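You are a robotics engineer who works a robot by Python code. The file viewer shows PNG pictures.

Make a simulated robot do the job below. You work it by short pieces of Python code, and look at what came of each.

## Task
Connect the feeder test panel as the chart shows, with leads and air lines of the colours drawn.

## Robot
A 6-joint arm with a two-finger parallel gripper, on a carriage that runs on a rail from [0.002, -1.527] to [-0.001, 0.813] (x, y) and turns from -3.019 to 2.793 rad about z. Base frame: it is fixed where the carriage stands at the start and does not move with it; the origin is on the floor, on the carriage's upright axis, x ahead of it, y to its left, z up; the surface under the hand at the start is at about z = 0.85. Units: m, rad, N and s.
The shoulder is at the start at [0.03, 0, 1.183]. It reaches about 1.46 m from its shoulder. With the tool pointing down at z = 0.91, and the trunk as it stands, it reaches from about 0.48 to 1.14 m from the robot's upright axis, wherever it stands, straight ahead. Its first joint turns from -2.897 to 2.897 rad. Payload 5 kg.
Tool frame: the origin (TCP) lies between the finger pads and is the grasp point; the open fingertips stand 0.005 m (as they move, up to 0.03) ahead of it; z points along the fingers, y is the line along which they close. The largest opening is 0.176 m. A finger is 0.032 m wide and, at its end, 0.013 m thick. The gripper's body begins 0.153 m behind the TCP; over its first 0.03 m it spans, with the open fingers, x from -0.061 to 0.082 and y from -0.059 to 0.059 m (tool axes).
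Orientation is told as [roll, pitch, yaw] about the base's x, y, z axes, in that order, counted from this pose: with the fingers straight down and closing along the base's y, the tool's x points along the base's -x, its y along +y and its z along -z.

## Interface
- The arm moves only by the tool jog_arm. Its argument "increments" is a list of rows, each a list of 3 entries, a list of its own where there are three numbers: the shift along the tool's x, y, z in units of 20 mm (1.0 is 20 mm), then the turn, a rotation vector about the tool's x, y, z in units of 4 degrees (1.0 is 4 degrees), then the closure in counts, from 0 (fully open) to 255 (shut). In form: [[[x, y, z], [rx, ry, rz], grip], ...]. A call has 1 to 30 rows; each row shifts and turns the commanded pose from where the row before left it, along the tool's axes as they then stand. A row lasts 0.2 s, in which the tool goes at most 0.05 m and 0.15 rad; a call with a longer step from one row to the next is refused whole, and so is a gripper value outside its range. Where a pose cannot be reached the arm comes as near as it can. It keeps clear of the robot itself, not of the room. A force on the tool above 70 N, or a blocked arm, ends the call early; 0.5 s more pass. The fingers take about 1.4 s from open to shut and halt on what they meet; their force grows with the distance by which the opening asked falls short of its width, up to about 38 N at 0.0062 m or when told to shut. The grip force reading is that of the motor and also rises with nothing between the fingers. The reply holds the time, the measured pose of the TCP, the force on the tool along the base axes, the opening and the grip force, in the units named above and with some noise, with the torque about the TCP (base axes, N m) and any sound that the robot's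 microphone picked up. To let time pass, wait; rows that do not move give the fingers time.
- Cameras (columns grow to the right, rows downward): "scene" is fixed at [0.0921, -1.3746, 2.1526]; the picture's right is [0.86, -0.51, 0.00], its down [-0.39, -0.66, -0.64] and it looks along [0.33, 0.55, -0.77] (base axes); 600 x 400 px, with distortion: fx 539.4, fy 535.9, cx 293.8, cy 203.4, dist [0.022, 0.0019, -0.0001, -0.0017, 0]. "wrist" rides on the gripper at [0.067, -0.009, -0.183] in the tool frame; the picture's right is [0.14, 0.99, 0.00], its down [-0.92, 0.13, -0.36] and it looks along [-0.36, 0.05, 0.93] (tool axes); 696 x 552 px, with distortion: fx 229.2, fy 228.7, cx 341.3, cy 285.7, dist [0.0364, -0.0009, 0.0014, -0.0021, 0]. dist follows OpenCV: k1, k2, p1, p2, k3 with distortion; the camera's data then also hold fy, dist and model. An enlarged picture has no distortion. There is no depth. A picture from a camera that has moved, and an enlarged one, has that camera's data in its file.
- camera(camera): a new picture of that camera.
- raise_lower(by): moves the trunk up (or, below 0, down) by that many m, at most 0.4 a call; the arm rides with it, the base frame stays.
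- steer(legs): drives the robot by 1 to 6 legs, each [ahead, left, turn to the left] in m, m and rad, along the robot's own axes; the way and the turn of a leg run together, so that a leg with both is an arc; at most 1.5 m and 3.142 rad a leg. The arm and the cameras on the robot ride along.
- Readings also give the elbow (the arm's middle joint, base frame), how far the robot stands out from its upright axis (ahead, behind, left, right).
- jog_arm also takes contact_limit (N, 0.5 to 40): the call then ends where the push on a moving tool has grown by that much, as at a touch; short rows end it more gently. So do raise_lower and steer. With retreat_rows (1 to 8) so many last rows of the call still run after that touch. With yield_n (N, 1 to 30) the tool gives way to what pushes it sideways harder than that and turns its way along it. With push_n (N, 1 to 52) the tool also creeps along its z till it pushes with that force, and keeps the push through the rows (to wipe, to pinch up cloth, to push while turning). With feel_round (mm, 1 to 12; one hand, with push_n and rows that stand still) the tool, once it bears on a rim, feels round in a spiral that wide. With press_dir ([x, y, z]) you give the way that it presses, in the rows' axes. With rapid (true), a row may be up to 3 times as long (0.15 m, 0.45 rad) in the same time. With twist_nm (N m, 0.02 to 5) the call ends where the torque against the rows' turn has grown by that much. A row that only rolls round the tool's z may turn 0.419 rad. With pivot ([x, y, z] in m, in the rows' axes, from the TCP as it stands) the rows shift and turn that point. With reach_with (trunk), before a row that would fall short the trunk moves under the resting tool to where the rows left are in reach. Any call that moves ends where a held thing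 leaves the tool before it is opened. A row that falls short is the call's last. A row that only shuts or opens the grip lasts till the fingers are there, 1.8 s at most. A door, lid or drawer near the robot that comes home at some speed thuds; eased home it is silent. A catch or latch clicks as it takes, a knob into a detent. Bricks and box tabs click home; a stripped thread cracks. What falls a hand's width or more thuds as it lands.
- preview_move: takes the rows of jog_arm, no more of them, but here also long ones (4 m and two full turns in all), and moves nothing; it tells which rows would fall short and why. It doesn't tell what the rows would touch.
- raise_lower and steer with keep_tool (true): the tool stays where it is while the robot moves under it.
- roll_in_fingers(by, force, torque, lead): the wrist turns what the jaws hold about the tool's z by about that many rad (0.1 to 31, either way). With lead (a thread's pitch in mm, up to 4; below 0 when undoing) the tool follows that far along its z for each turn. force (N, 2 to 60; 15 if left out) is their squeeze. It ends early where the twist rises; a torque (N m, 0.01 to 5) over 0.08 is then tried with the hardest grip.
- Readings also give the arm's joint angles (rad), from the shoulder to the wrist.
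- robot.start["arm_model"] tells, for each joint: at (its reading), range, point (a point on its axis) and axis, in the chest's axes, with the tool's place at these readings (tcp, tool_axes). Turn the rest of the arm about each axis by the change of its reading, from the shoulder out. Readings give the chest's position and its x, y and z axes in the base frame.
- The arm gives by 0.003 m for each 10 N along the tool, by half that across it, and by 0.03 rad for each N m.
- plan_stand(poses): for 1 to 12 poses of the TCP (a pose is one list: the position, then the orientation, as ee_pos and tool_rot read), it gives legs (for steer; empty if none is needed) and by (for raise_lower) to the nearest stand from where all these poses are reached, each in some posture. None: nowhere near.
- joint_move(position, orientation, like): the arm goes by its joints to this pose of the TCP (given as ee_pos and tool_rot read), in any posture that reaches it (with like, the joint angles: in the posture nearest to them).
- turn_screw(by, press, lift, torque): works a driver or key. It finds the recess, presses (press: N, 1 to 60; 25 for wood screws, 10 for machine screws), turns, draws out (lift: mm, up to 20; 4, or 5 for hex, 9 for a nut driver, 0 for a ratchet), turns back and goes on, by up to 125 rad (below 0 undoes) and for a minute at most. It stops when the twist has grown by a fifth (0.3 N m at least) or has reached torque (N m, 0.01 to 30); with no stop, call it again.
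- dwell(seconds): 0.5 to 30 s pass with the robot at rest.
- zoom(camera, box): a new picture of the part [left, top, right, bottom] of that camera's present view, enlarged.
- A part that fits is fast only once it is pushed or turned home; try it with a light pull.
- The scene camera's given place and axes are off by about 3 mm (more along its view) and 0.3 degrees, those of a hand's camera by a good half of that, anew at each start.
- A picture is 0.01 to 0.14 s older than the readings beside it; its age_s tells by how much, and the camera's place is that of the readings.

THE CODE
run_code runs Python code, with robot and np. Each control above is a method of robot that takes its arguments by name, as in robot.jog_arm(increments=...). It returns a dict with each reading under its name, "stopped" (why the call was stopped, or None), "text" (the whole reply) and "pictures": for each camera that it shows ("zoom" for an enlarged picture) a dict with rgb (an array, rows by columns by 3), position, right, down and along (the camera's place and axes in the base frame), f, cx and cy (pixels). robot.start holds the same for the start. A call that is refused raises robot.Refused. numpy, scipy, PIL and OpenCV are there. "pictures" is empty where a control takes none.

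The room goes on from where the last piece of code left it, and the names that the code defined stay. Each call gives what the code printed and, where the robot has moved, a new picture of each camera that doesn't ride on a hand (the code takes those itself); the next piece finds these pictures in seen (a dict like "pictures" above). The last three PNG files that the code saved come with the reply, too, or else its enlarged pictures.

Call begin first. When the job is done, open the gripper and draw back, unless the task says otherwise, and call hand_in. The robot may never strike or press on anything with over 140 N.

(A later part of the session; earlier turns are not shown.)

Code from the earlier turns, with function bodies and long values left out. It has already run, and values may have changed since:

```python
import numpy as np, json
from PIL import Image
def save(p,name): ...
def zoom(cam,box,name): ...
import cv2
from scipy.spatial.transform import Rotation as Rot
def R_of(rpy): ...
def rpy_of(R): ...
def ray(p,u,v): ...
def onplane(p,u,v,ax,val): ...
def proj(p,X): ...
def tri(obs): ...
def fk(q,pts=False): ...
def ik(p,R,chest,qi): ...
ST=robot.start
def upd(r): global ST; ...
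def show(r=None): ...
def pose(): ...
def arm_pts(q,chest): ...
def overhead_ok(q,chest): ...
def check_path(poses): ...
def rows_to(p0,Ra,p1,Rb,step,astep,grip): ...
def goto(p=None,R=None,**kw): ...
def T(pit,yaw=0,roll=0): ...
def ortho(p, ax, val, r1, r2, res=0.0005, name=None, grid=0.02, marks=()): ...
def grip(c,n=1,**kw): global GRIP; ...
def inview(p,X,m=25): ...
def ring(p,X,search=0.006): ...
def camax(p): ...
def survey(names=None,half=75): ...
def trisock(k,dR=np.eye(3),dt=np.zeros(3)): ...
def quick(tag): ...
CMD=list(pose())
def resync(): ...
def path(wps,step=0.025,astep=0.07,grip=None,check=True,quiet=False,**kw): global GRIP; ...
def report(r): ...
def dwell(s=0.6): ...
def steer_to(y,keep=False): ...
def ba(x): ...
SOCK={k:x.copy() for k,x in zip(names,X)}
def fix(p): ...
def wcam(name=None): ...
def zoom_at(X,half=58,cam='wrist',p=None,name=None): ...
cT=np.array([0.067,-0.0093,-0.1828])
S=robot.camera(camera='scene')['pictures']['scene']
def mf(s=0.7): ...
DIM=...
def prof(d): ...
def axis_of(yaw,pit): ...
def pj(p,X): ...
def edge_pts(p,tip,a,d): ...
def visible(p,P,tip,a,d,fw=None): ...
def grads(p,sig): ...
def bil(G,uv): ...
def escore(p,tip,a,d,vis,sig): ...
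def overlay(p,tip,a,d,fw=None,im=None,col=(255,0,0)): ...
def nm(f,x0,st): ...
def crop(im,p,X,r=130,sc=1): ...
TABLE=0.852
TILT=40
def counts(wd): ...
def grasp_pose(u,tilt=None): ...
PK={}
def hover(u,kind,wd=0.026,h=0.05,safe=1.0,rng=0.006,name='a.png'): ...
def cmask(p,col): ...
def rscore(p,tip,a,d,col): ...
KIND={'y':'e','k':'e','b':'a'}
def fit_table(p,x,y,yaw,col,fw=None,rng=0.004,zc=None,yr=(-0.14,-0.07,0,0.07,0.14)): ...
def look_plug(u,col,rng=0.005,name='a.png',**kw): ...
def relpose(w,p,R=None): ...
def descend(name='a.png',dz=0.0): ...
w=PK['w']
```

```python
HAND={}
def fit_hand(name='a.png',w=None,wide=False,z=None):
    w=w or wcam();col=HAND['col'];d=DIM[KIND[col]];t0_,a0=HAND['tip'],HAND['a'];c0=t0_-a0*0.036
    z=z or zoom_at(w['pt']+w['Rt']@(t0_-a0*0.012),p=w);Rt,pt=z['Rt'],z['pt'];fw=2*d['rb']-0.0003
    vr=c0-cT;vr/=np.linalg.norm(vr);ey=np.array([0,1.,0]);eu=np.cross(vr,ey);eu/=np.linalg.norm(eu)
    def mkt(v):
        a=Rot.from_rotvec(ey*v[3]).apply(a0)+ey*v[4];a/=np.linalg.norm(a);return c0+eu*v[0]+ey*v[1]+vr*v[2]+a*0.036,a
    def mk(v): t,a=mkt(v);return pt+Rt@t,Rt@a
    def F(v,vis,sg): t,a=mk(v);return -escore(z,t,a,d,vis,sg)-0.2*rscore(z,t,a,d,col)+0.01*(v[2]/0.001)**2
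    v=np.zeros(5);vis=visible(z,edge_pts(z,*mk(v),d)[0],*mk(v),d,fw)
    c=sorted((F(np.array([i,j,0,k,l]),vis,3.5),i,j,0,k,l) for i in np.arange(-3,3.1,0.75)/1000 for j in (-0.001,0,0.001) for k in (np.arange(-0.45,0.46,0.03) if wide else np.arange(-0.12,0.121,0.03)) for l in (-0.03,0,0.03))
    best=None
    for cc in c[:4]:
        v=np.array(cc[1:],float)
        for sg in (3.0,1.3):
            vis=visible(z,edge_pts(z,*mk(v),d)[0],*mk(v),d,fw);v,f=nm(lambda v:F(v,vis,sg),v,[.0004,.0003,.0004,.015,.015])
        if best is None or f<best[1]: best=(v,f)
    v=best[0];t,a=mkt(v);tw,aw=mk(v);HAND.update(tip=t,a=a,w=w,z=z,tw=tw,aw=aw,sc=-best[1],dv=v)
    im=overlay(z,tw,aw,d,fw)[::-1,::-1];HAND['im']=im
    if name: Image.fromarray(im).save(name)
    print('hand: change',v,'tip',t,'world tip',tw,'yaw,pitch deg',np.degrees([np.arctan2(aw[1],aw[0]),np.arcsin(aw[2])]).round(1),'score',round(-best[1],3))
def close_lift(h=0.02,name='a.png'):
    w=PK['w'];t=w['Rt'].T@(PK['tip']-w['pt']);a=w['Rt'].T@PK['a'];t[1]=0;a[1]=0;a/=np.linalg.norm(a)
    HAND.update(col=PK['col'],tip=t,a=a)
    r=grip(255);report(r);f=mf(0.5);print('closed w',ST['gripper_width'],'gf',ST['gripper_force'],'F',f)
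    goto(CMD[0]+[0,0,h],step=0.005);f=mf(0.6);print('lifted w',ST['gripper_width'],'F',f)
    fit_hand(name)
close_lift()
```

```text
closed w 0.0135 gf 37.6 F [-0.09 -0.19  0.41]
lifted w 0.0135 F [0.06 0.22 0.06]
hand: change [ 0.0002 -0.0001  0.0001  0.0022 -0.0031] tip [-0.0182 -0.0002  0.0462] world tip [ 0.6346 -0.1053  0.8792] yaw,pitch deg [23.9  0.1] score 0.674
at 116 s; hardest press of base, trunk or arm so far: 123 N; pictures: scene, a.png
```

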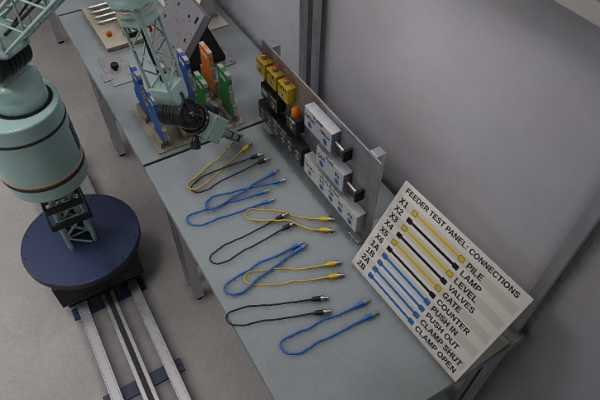

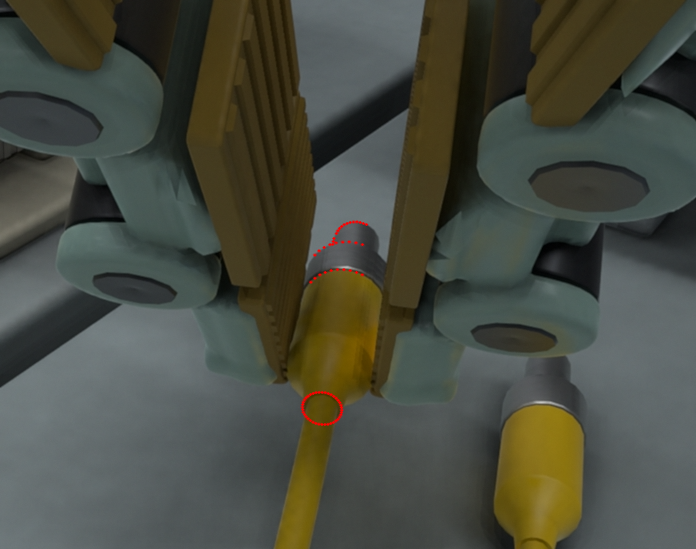

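```python
def visible(p,P,tip,a,d,fw=None):
    o=p['position'];u=o-P;u/=np.linalg.norm(u,axis=1)[:,None]
    Q=P[:,None]+u[:,None]*np.arange(0.0008,0.09,0.0005)[None,:,None]-tip
    s=-Q@a;r=np.linalg.norm(Q+s[...,None]*a,axis=-1);ins=np.zeros(s.shape,bool)
    for s0,r0,s1,r1 in prof(d): ins|=(s>s0)&(s<s1)&(r<r0+(r1-r0)*(s-s0)/(s1-s0)-0.00015)
    vis=~ins.any(1)
    if fw is not None:
        Q=(P[:,None]+u[:,None]*np.arange(0.0,0.25,0.001)[None,:,None]-p['pt'])@p['Rt']
        occ=(np.abs(Q[...,1])>fw/2-0.0002)&(np.abs(Q[...,1])<fw/2+np.where(Q[...,2]>-0.005,0.015,0.03))&(np.abs(Q[...,0])<np.where(Q[...,2]>-0.005,0.0165,np.where(np.abs(Q[...,1])>fw/2+0.004,0.02,0.0165)))&(Q[...,2]<0.024)
        vis&=~occ.any(1)
    uv=pj(p,P);h,w=p['rgb'].shape[:2]
    return vis&(uv[:,0]>3)&(uv[:,0]<w-4)&(uv[:,1]>3)&(uv[:,1]<h-4)
AIR=('A1','B1','A2','B2','IN','OUT','OPEN','SHUT')
def fit_sock(z,k,rng=0.003):
    X=SOCK[k];th=np.linspace(0,2*np.pi,72,endpoint=False);c=np.stack([0*th,np.cos(th),np.sin(th)],1)
    rh=0.0035 if k in AIR else 0.0046
    P=np.vstack([c*rh,c*0.00985]);N=np.vstack([c,c]);d=DIM[KIND[HAND['col']]];big=dict(d,rt=d['rt']+0.0006,rn=d['rn']+0.0006)
    sign=np.r_[np.ones(72),-np.ones(72)]
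    g=np.sqrt(z['rgb'].astype('f4')).mean(2)*16
    def F(v,vis,sg):
        Q=X+[0,v[0],v[1]]+P[vis];uv=pj(z,Q);n=pj(z,Q+N[vis]*1e-4)-uv;n/=np.linalg.norm(n,axis=1)[:,None]
        gx,gy=grads(z,sg);G=bil(gx,uv)*n[:,:1]+bil(gy,uv)*n[:,1:];m=np.maximum(0,G.mean(1)*sign[vis]);return -(m/(m+12)).mean()
    def V(v): return visible(z,X+[0,v[0],v[1]]+P,HAND['tw']+HAND['aw']*0.0006,HAND['aw'],big,2*d['rb']-0.001)
    v=np.zeros(2);vis=V(v)
    if vis.sum()<10: return None,0,vis
    v=np.array(min((F((i,j),vis,2.5),i,j) for i in np.arange(-rng,rng+1e-6,0.0004) for j in np.arange(-rng,rng+1e-6,0.0004))[1:])
    for sg in (2.0,1.3): vis=V(v);v,f=nm(lambda v:F(v,vis,sg),v,[.0003,.0003])
    return X+[0,v[0],v[1]],-f,(X+[0,v[0],v[1]]+P)[vis]
def plug_pose(tipw,aw=np.array([1.,0,0])):
    # tool pose that puts the held plug's tip at tipw, its axis along aw, with the finger line level
    a=HAND['a'];y=np.array([0,1.,0]);y=y-a*(a@y);y/=np.linalg.norm(y);A=np.stack([a,y,np.cross(a,y)],1)
    yw=np.cross([0,0,1.],aw);yw/=np.linalg.norm(yw);B=np.stack([aw,yw,np.cross(aw,yw)],1);R=B@A.T
    return np.array(tipw)-R@HAND['tip'],R
AIM={}
def aim(k,name='a.png',wait=0.8):
    dwell(wait);w=wcam();z=zoom_at(w['pt']+w['Rt']@(HAND['tip']-HAND['a']*0.005),p=w);fit_hand(None,w,z=z)
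    Y,sc,P=fit_sock(z,k);im=np.ascontiguousarray(HAND['im'][::-1,::-1])
    if Y is None or sc<0.15: print('socket not seen',sc);Y=SOCK[k]
    else:
        for u,v in pj(z,P): cv2.circle(im,(int(round(u*16)),int(round(v*16))),14,(0,255,0),-1,cv2.LINE_AA,4)
    e=Y-HAND['tw'];AIM.update(Y=Y,e=e,w=w,sc=sc,im=im[::-1,::-1],crop=crop(im,z,HAND['tw'],170))
    if name: Image.fromarray(AIM['im']).save(name)
    print(f'aim {k}: seen-known',((Y-SOCK[k])*1000).round(1),'score',round(sc,2),'socket-tip mm',(e*1000).round(1));return e
def to_gap(k,gap,rot=True,step=0.006):
    p,R=plug_pose(AIM['Y']-[gap,0,0]);w=AIM['w']
    if rot: return goto(*relpose(w,p,R),step=step)
    return goto(CMD[0]+AIM['e']-[gap,0,0],step=step)
p,R=plug_pose(SOCK['X1']-[0.022,0,0])
path([(CMD[0]+[0,0,0.05],None),(p-[0.02,0,0],R),(p,R)],step=0.012,astep=0.05)
aim('X1');show()
```

```text
hand: change [ 0.      0.0001  0.0001 -0.0021  0.0073] tip [-0.0182  0.0001  0.0463] world tip [ 0.6877 -0.1123  0.9361] yaw,pitch deg [ 0.8 -0.1] score 0.671
aim X1: seen-known [ 0.   0.4 -0.1] score 0.6 socket-tip mm [22.3 -0.7 -0.6]
t 120.6 p [0.6443, -0.1137, 0.959] rot [-0.003, -0.695, 0.009] F [0.5, 0.4, 0.2] w 0.0135 gf 37.7 q [0.78, 0.648, 0.0, 2.302, -0.983, -0.574, 0.246] stop None
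at 121 s; hardest press of base, trunk or arm so far: 123 N; pictures: scene, a.png
```

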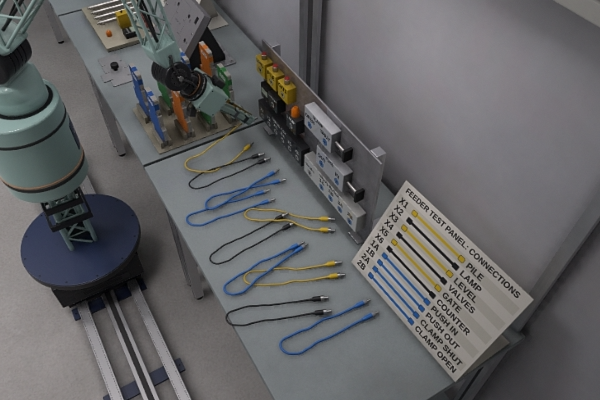

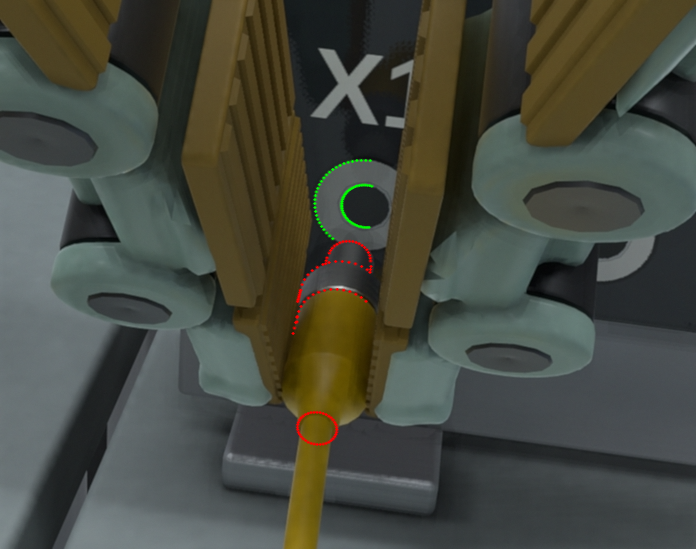

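```python
to_gap('X1',0.004);aim('X1');show()
zoom_at(SOCK['X1'],half=40,cam='scene',name='b.png');
```

```text
hand: change [ 0.     -0.0001  0.     -0.0035 -0.0062] tip [-0.0184 -0.0002  0.0462] world tip [ 0.7065 -0.1122  0.9358] yaw,pitch deg [-0.6  0.3] score 0.705
aim X1: seen-known [0.  1.1 0.3] score 0.6 socket-tip mm [ 3.4 -0.1  0. ]
t 122.6 p [0.6622, -0.1138, 0.9594] rot [0.006, -0.7, -0.014] F [-0.4, -0.6, 0.1] w 0.0135 gf 37.4 q [0.756, 0.656, 0.0, 2.278, -0.967, -0.564, 0.276] stop None
at 123 s; hardest press of base, trunk or arm so far: 123 N; pictures: scene, a.png, b.png
```

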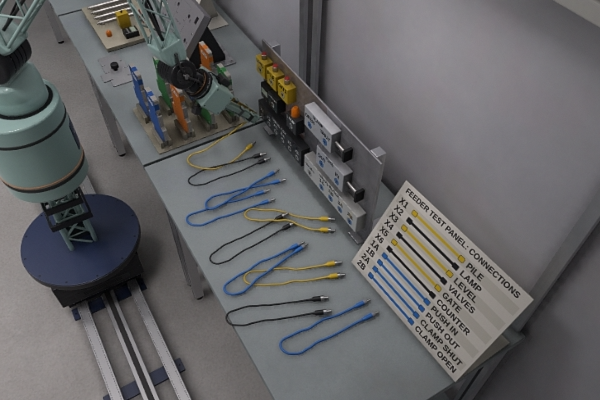

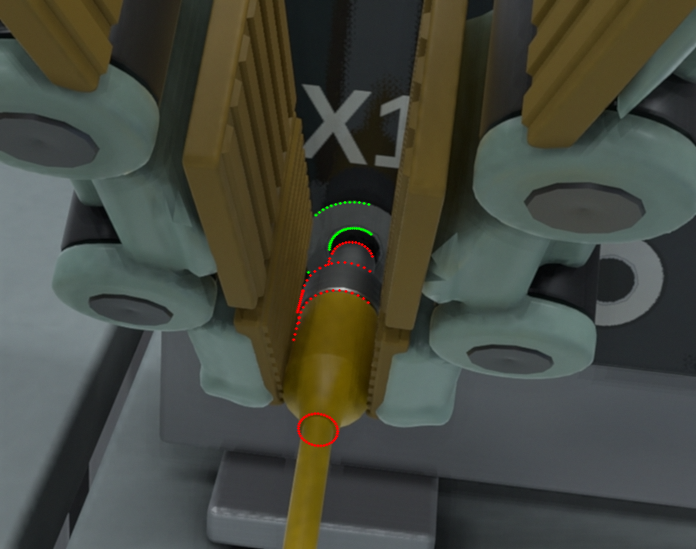

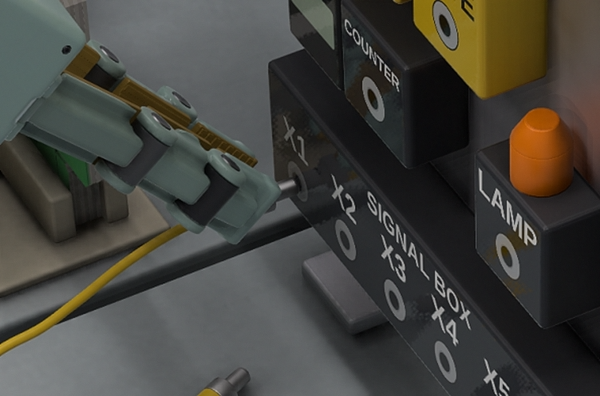

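```python
def tipx(): 
    w=wcam();return (w['pt']+w['Rt']@HAND['tip'])
for i in range(14):
    r=goto(CMD[0]+[0.0015,0,0],check=False);f=mf(0.5);t=tipx()
    print(i,'depth mm',round((t[0]-0.7101)*1000,1),((t-AIM['Y'])*1000)[1:].round(1),'F',f,'Tq',ST['wrist_torque'])
    if np.linalg.norm(f)>16: break
fit_hand('a.png')
```

```text
0 depth mm -2.4 [-1.2 -0.1] F [-1.45 -0.32  0.66] Tq [0.0, 0.0, -0.02]
1 depth mm -2.1 [-1.3 -0. ] F [-5.47  0.53  2.18] Tq [-0.07, -0.02, -0.01]
2 depth mm 0.8 [-0.7  1.7] F [-6.03  0.73  2.49] Tq [-0.02, 0.03, 0.0]
3 depth mm 2.0 [-1.1  1.1] F [-3.28  2.69  2.24] Tq [0.08, -0.02, 0.14]
4 depth mm 2.6 [-2.5  1.7] F [-3.84  2.32  3.24] Tq [0.06, 0.01, 0.11]
5 depth mm 4.1 [-1.3  1.3] F [-3.33  2.91  2.9 ] Tq [0.08, -0.05, 0.11]
6 depth mm 4.8 [-1.6  0.4] F [-4.86  1.42  2.85] Tq [-0.06, -0.05, -0.01]
7 depth mm 5.9 [-0.6  0.8] F [-7.07  1.3   3.19] Tq [0.04, 0.03, 0.09]
8 depth mm 6.3 [-0.6  0.8] F [-8.31  0.66  3.24] Tq [-0.01, 0.09, 0.04]
9 depth mm 5.9 [-0.4  0.8] F [-10.55  -0.69   2.59] Tq [0.0, 0.18, -0.01]
pose off [-0.0054  0.0008  0.0015]
10 depth mm 8.3 [-2.2  0.4] F [-10.44   0.45   2.47] Tq [0.0, 0.17, 0.03]
pose off [-0.0049  0.0007  0.001 ]
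11 depth mm 9.3 [-2.2  0.3] F [-10.28  -0.48   3.02] Tq [-0.05, 0.15, 0.0]
  >> ['heard: snap']
pose off [-0.005   0.0007  0.0011]
12 depth mm 10.4 [-2.3  0.6] F [-11.18   0.38   3.02] Tq [0.02, 0.18, 0.02]
pose off [-0.0063  0.0006  0.0012]
13 depth mm 11.0 [-1.4  0.2] F [-14.41   0.86   3.08] Tq [-0.01, 0.3, 0.04]
hand: change [ 0.0001 -0.0001  0.0001 -0.0408  0.0002] tip [-0.0194 -0.0002  0.0451] world tip [ 0.7212 -0.1138  0.9375] yaw,pitch deg [-0.6  1.9] score 0.622
at 136 s; hardest press of base, trunk or arm so far: 123 N; pictures: scene, a.png
```

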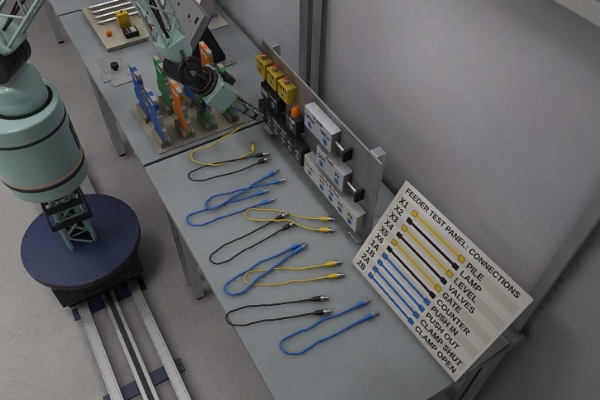

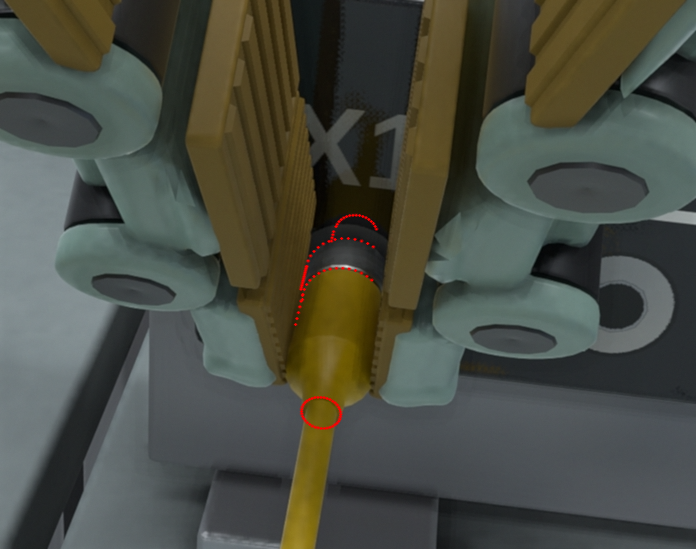

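```python
for i in range(8):
    r=goto(CMD[0]-[0.0015,0,0],check=False);f=mf(0.5);t=tipx()
    print(i,'depth mm',round((t[0]-0.7101)*1000,1),((t-AIM['Y'])*1000)[1:].round(1),'F',f)
    if f[0]>3.5: break
fit_hand('c.png')
```

```text
0 depth mm 11.1 [-1.6  1.8] F [-12.69  -0.09   2.56]
1 depth mm 10.5 [-0.5  2.1] F [-9.31  0.34  2.39]
2 depth mm 12.1 [-1.9  1.5] F [-3.47  0.39  2.56]
3 depth mm 12.1 [-1.8  1.5] F [-3.12 -0.24  2.84]
4 depth mm 11.5 [-0.5  1.3] F [2.8  0.65 2.34]
5 depth mm 11.5 [-0.5  1.3] F [ 5.99 -0.7   0.27]
hand: change [0.     0.     0.0002 0.0008 0.0016] tip [-0.0194 -0.0002  0.0453] world tip [ 0.7217 -0.1128  0.9371] yaw,pitch deg [-0.5  2.7] score 0.629
at 142 s; hardest press of base, trunk or arm so far: 123 N; pictures: scene, c.png
```

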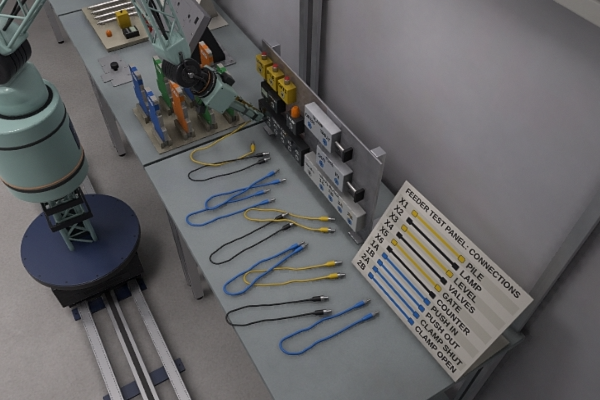

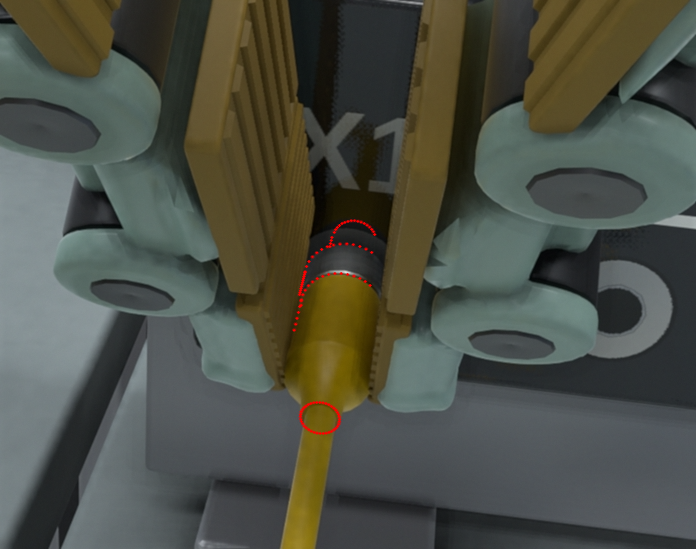

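```python
goto(CMD[0]+[0.0025,0,0],check=False);print(mf(0.5))
r=grip(counts(0.024));report(r);print(mf(0.5),ST['gripper_width'])
goto(CMD[0]+[-0.012,0,0.035],step=0.008);print(mf(0.6))
w=wcam();z=zoom_at(SOCK['X1']-[0.02,0,0],p=w)
def seated(z,k,col,fw=None):
    d=DIM[KIND[col]];X=SOCK[k]
    def mk(v): a=axis_of(v[2],v[3]);return X+[v[0],v[1],0],a
    def F(v,vis,sg):
        t,a=mk(v);return -escore(z,t,a,d,vis,sg)-0.2*rscore(z,t,a,d,col)+0.3*v[2]**2+0.3*v[3]**2
    v=np.array([0.0135,0,0,0]);t,a=mk(v);P=edge_pts(z,t,a,d)[0];vis=visible(z,P,t,a,d,fw)&(P[:,0]<X[0]+0.001)
    v=np.array(min((F(np.array([i,j,0,k_]),vis,2.5),i,j,0,k_) for i in np.arange(0.004,0.018,0.001) for j in (-0.0015,0,0.0015) for k_ in (-0.03,0,0.03))[1:],float)
    for sg in (2.5,1.2): v,f=nm(lambda v:F(v,vis,sg),v,[.0005,.0005,.01,.01])
    return v,-f,overlay(z,*mk(v),d,fw)
v,sc,im=seated(z,'X1','y',0.024);print(v,sc);Image.fromarray(im[::-1,::-1]).save('a.png')
zoom_at(SOCK['X1'],half=40,cam='scene',name='b.png');
zoom('scene',[160,110,310,210],'c.png');
```

```text
[ 1.36 -0.42  0.64]
[-1.71 -0.14 -1.  ] 0.0235
[-0.22 -0.12  0.11]
[ 0.0113 -0.0015 -0.014   0.0068] 0.6628977243500402
at 146 s; hardest press of base, trunk or arm so far: 123 N; pictures: scene, a.png, b.png, c.png
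```

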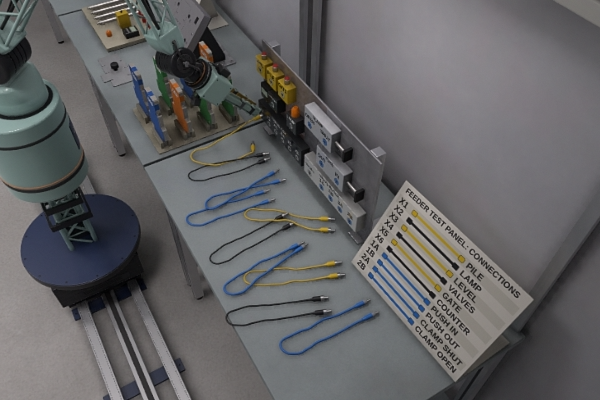

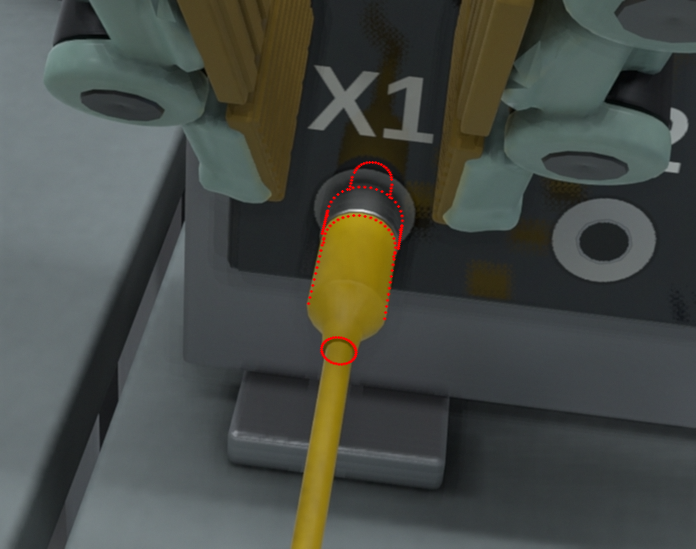

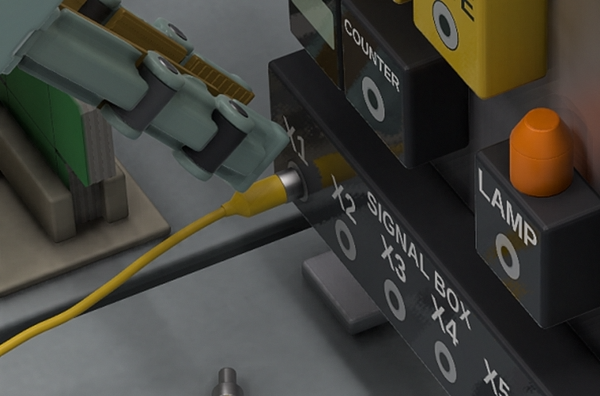

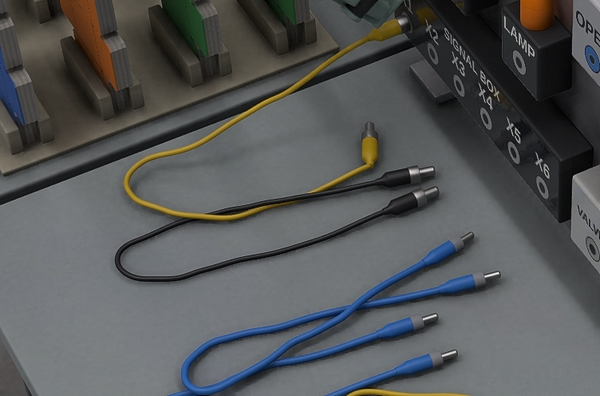

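```python
Y,f=ring(z,SOCK['X2']);print((Y-SOCK['X2'])*1000,f)
print(ST['robot x, y, heading'],ST['chest position'],ST['chest axes'])
goto([0.62,-0.25,1.03],T(40));dwell(1)
w=wcam();z=zoom_at((SOCK['X1']+SOCK['X2'])/2-[0.01,0,0],p=w,name='a.png')
for k in ('X2','X3'):
    Y,f=ring(z,SOCK[k]);print(k,(Y-SOCK[k])*1000,f)
z2=dict(z);z2['position']=z['position']-(ring(z,SOCK['X2'])[0]-SOCK['X2'])
v,sc,im=seated(z2,'X1','y');print(v,sc);Image.fromarray(im[::-1,::-1]).save('a.png')
```

```text
[ 0.     -0.9568 -0.3252] 0.014218580222200083
[-0.0019, 0.2817, 0.007] [-0.0006, 0.2793, 1.1764] [[1.0, 0.0034, 0.0], [-0.0034, 1.0, 0.0], [0.0, 0.0, 1.0]]
X2 [ 0.      0.05   -0.0968] 0.01588177800565843
X3 [ 0.      0.0203 -0.0933] 0.08669190647420452
[ 0.0127 -0.001  -0.0262  0.0236] 0.6976582450049763
at 149 s; hardest press of base, trunk or arm so far: 123 N; pictures: scene, a.png
```

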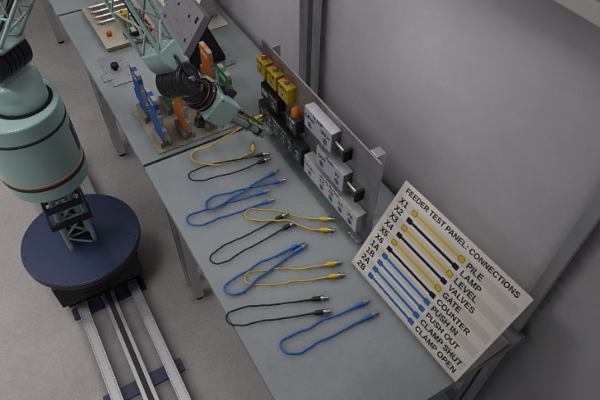

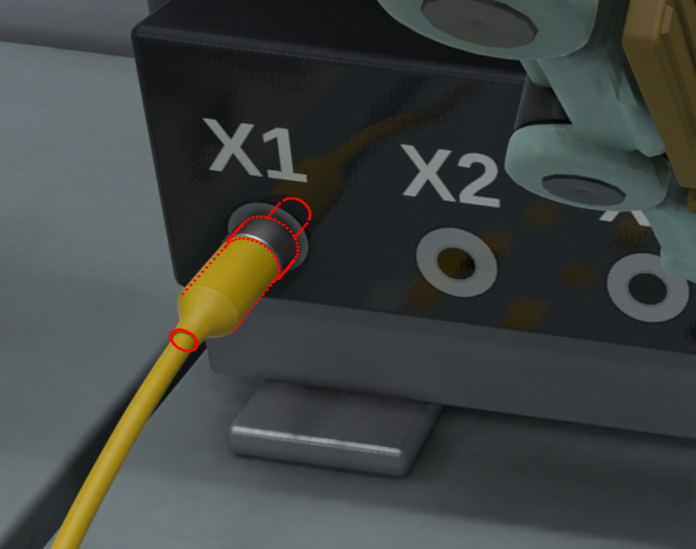

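```python
def hover(u,col,wd=0.026,h=0.05,safe=1.0,rng=0.006,name='a.png'):
    p,R=grasp_pose(u);c=CMD[0];zs=max(safe,p[2]+h)
    path([([c[0],c[1],max(c[2],zs)],None),([p[0],p[1],zs],R),(p+[0,0,h],R)],grip=counts(wd))
    return look_plug(u,col,rng,name)
u=hover([0.638,-0.299,np.radians(8)],'b',0.024)
```

```text
plug [ 0.6402 -0.3002  0.1669  0.011 ] score 0.631 region 1.0
at 151 s; hardest press of base, trunk or arm so far: 123 N; pictures: scene, a.png
```

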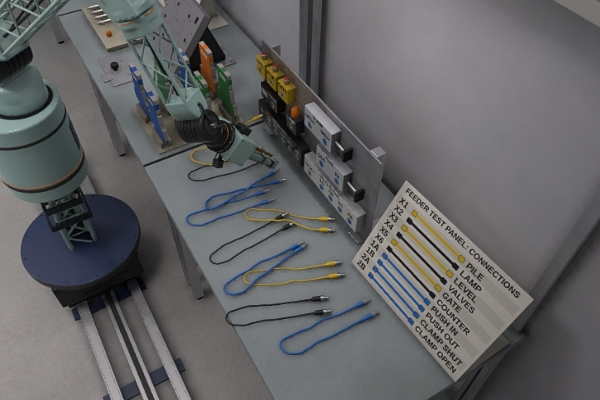

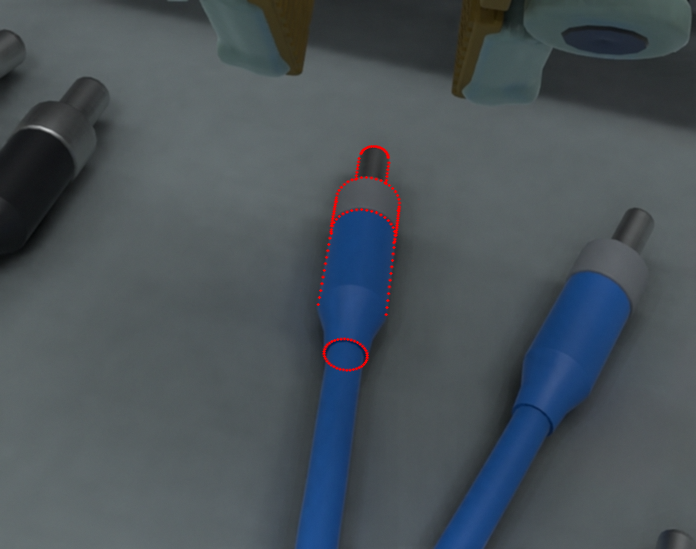

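```python
descend(None);close_lift(name=None)
path([([0.58,-0.31,1.0],T(40)),([0.54,-0.32,1.15],T(40))],step=0.015);dwell();fit_hand('a.png');show()
zoom('scene',[140,70,380,230],'b.png');
```

```text
plug [ 0.6387 -0.3006  0.1674  0.004 ] score 0.679 region 1.0
offset in tool heading [ 0.0015 -0.001   0.0105]
down [0.6261, -0.3012, 0.8826] F [-0.13 -0.17  0.31] touch True
plug [ 0.6377 -0.3006  0.1699  0.0055] score 0.693 region 1.0
closed w 0.0118 gf 37.2 F [-0.05 -0.08 -0.04]
lifted w 0.0118 F [-0.08  0.02  0.34]
hand: change [ 0.0002 -0.0002 -0.0001  0.0041 -0.0199] tip [-0.0174 -0.0009  0.0468] world tip [ 0.6696 -0.2957  0.8774] yaw,pitch deg [ 8.8 -0.1] score 0.653
hand: change [ 0.0003  0.0003 -0.0001  0.0087  0.0049] tip [-0.0175 -0.0004  0.0468] world tip [ 0.5834 -0.3211  1.1243] yaw,pitch deg [-0.7 -0.2] score 0.645
t 165.4 p [0.5401, -0.3224, 1.1499] rot [0.001, -0.7, 0.001] F [-0.9, 0.2, -0.6] w 0.0118 gf 37.5 q [1.117, 0.468, 0.0, 1.977, -2.011, -0.693, 1.121] stop None
at 166 s; hardest press of base, trunk or arm so far: 123 N; pictures: scene, a.png, b.png
```

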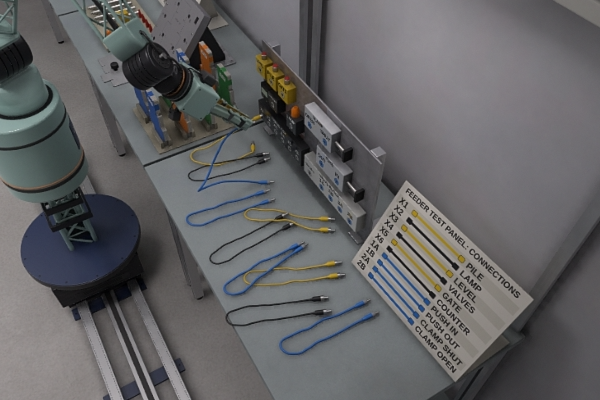

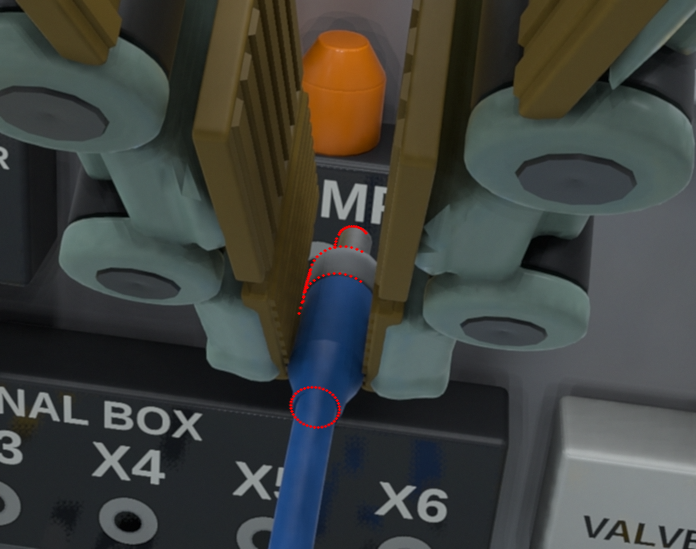

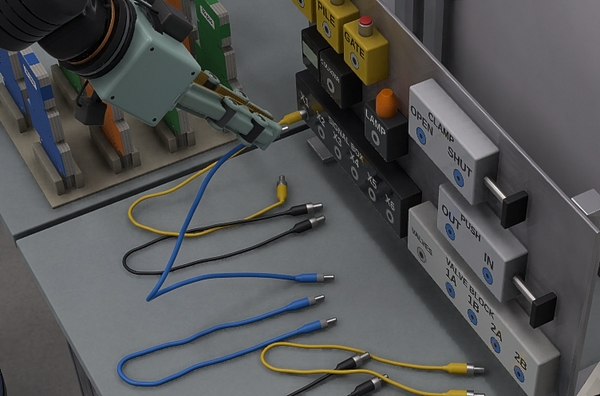

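```python
q=check_path([(np.array([0.56,-0.32,z_]),T(45)) for z_ in np.arange(1.15,1.45,0.03)]);print(q,arm_pts(q,np.array(ST['chest position']))[[5,6,-1]])
path([([0.56,-0.32,1.40],T(45))],step=0.015);dwell(1.5);show();print(ST['elbow'])
wcam('a.png');zoom('scene',[120,0,420,200],'b.png');
```

```text
[ 1.1133  0.2558  0.      1.6407 -2.3026 -1.0214  1.6524] [[ 0.1213  0.0927  1.7935]
 [ 0.1907 -0.0481  1.7879]
 [ 0.3245 -0.3199  1.6855]]
t 171.6 p [0.5579, -0.3218, 1.3989] rot [0.003, -0.795, 0.003] F [1.0, 0.2, 0.1] w 0.0118 gf 37.5 q [1.124, 0.281, 0.0, 1.723, -2.239, -0.962, 1.543] stop None
[0.1271, 0.0772, 1.7903]
at 172 s; hardest press of base, trunk or arm so far: 123 N; pictures: scene, a.png, b.png
```

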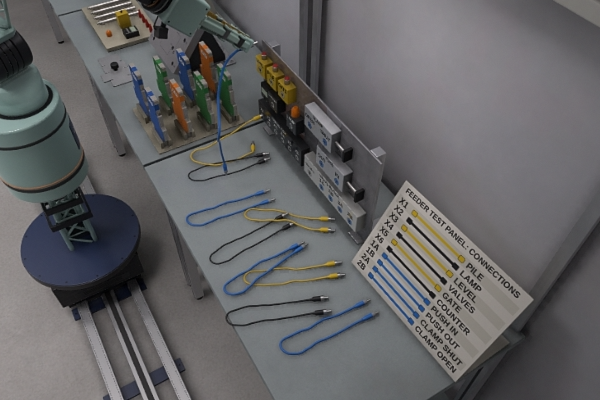

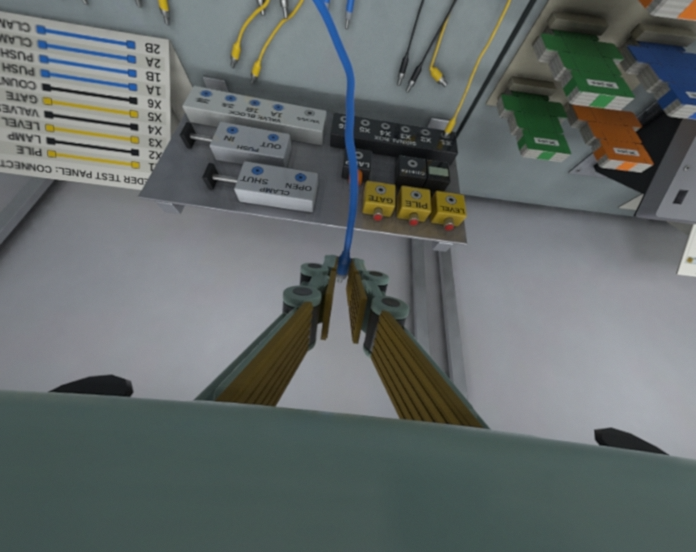

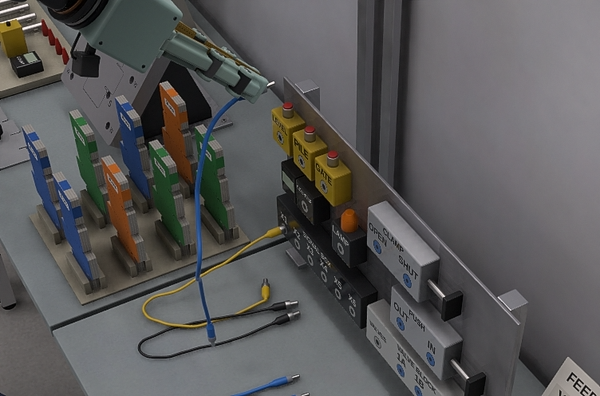

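```python
for yy in (-0.32,-0.35,-0.38,-0.41): print(onplane(S,226,174,1,yy))
goto([0.57,-0.32,1.42],step=0.01);dwell(1)
steer_to(-0.10);dwell(1)
steer_to(-0.42);dwell(2)
wcam('a.png');zoom('scene',[250,150,550,400],'b.png');
```

```text
[ 0.4761 -0.32    0.9724]
[ 0.4652 -0.35    1.006 ]
[ 0.4542 -0.38    1.0396]
[ 0.4433 -0.41    1.0732]
robot [0.001, -0.1022, 0.008] tcp [0.5716, -0.701, 1.4194]
robot [0.0002, -0.4195, 0.006] tcp [0.5719, -1.0201, 1.419]
at 183 s; hardest press of base, trunk or arm so far: 123 N; pictures: scene, a.png, b.png
```

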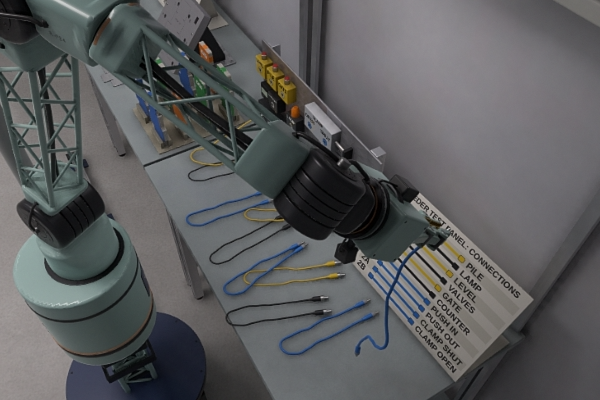

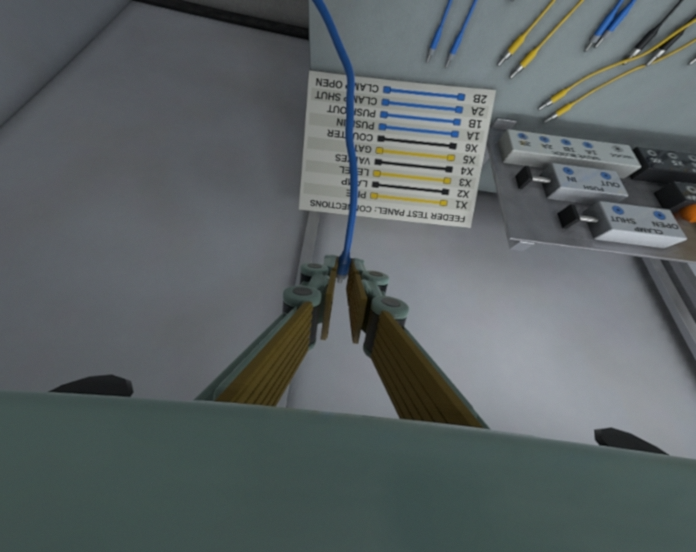

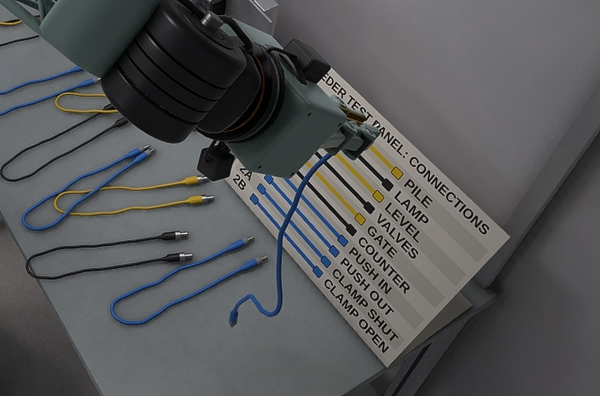

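```python
S1=dict(S);S1['position']=np.array(S['position'])-[0.5579,-0.3218,1.3989];S2=dict(S);S2['position']=np.array(S['position'])-[0.5719,-1.0201,1.419]
print('tip',tri([(S1,226,174),(S2,356.5,356)]))
print('kink',tri([(S1,218,140),(S2,385,348)]))
w=wcam();print([onplane(w,u,v,2,0.852) for u,v in ((309,5),(308,65),(308,71),(494,90))])
```

```text
tip (array([-0.076 ,  0.0336, -0.464 ]), [0.0061, 0.0061])
kink (array([-0.1107, -0.0602, -0.2206]), [0.0026, 0.0026])
[array([ 0.6018, -1.1354,  0.852 ]), array([ 0.687 , -1.1413,  0.852 ]), array([ 0.6974, -1.1418,  0.852 ]), array([ 0.6748, -0.7212,  0.852 ])]
at 183 s; hardest press of base, trunk or arm so far: 123 N; pictures: none, as the robot has not moved
```

```python
path([([0.655,-1.05,1.36],T(45)),([0.655,-1.05,1.315],T(45))],step=0.012);dwell(1)
zoom('scene',[250,200,550,400],'a.png')
path([([0.56,-1.05,1.23],T(45)),([0.49,-1.05,1.14],T(45))],step=0.012);dwell(1);wcam('b.png');
```

```text
at 193 s; hardest press of base, trunk or arm so far: 123 N; pictures: scene, a.png, b.png
```

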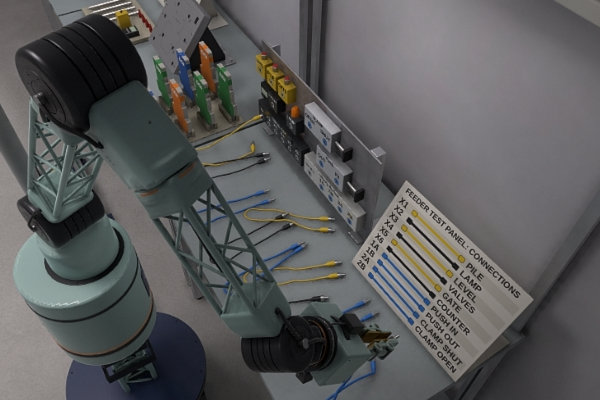

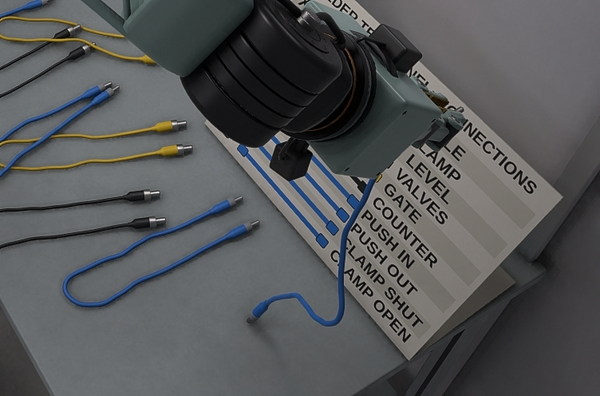

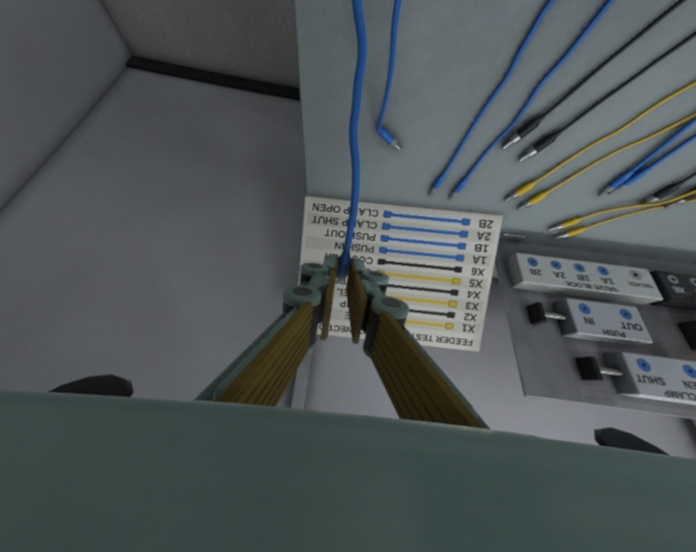

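```python
path([([0.50,-1.065,1.05],T(42)),([0.55,-1.075,0.96],T(40)),([0.60,-1.075,0.91],T(40))],step=0.012);dwell(0.6)
def put_down(wd=0.026,up=0.05):
    p=CMD[0].copy();t=-np.degrees(np.arcsin(np.clip(-CMD[1][2,2],-1,1)))+90;low=0.016*np.sin(np.radians(t))+0.025*np.cos(np.radians(t))
    r=goto([p[0],p[1],TABLE+low+0.012],step=0.008)
    r=goto([p[0],p[1],TABLE+low+0.0005],step=0.002,contact_limit=3,quiet=True);print('down',ST['ee_pos'],mf(0.5))
    r=grip(counts(wd));report(r);dwell(0.5);goto(CMD[0]+[0,0,up],step=0.01)
wcam('b.png');zoom('scene',[250,200,550,400],'a.png');
```

```text
at 199 s; hardest press of base, trunk or arm so far: 123 N; pictures: scene, b.png, a.png
```

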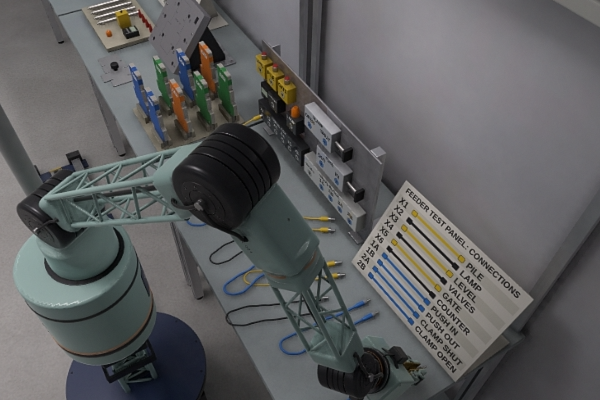

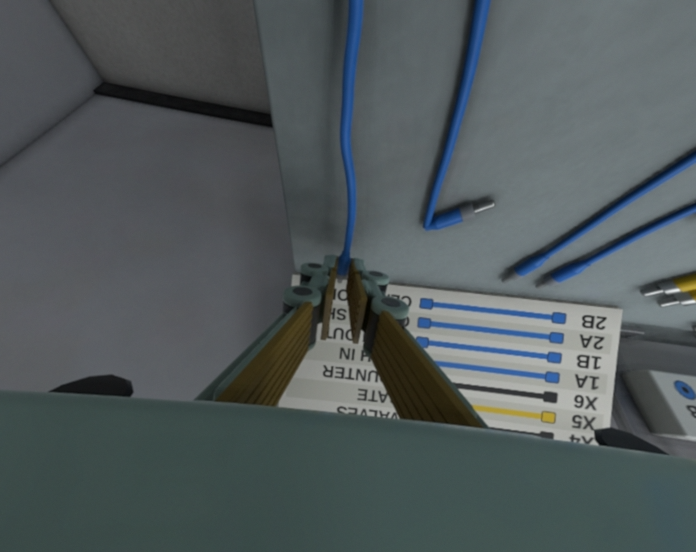

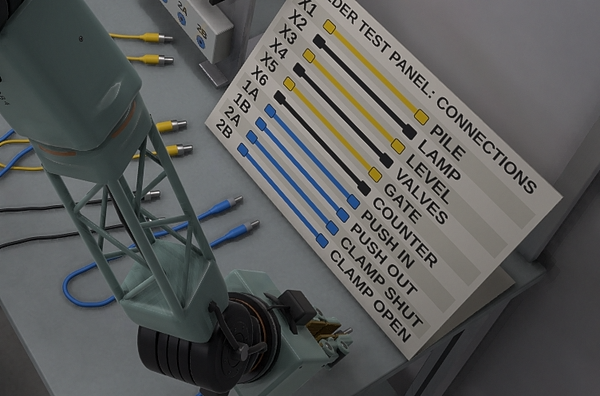

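```python
goto([0.58,-1.075,0.905],step=0.008)
put_down()
def topview(x,y,z=1.12,name='a.png',yr=0.33,xr=(0.26,0.74),res=0.0007,tilt=25):
    c=CMD[0];path([([c[0],c[1],max(c[2],min(z,1.05))],None),([x,y,z],T(tilt))]);dwell(0.8);w=wcam()
    ortho(w,2,0.857,(y-yr,y+yr),xr,res,name,0.05);return w
w=topview(0.57,-0.95)
```

```text
down [0.5805, -1.0773, 0.8815] [0.14 0.05 0.34]
at 210 s; hardest press of base, trunk or arm so far: 123 N; pictures: scene, a.png
```

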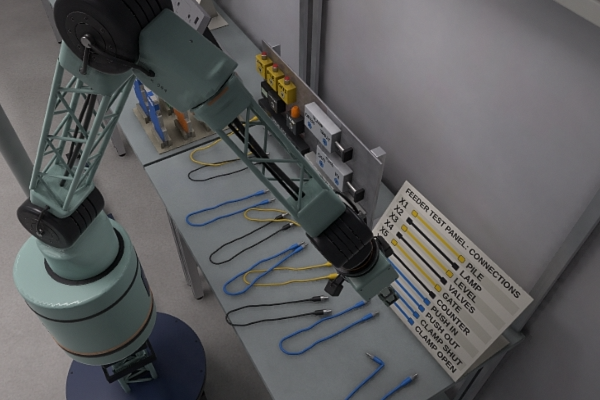

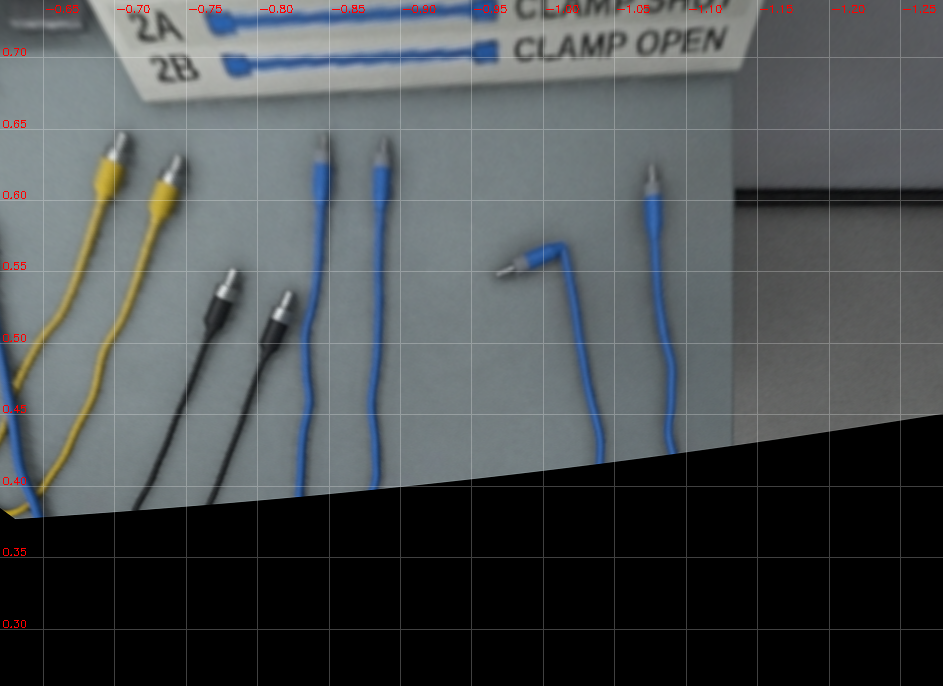

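```python
goto([0.55,-0.93,1.15],T(40));steer_to(0.10)
w=topview(0.53,-0.40,1.15,'b.png',tilt=15)
u=hover([0.565,-0.399,np.radians(-5)],'b',0.022)
```

```text
robot [0.0024, 0.0942, 0.018] tcp [0.5544, -0.4053, 1.1495]
plug [ 0.5651 -0.3977 -0.1247  0.0096] score 0.613 region 1.0
at 222 s; hardest press of base, trunk or arm so far: 123 N; pictures: scene, b.png, a.png
```

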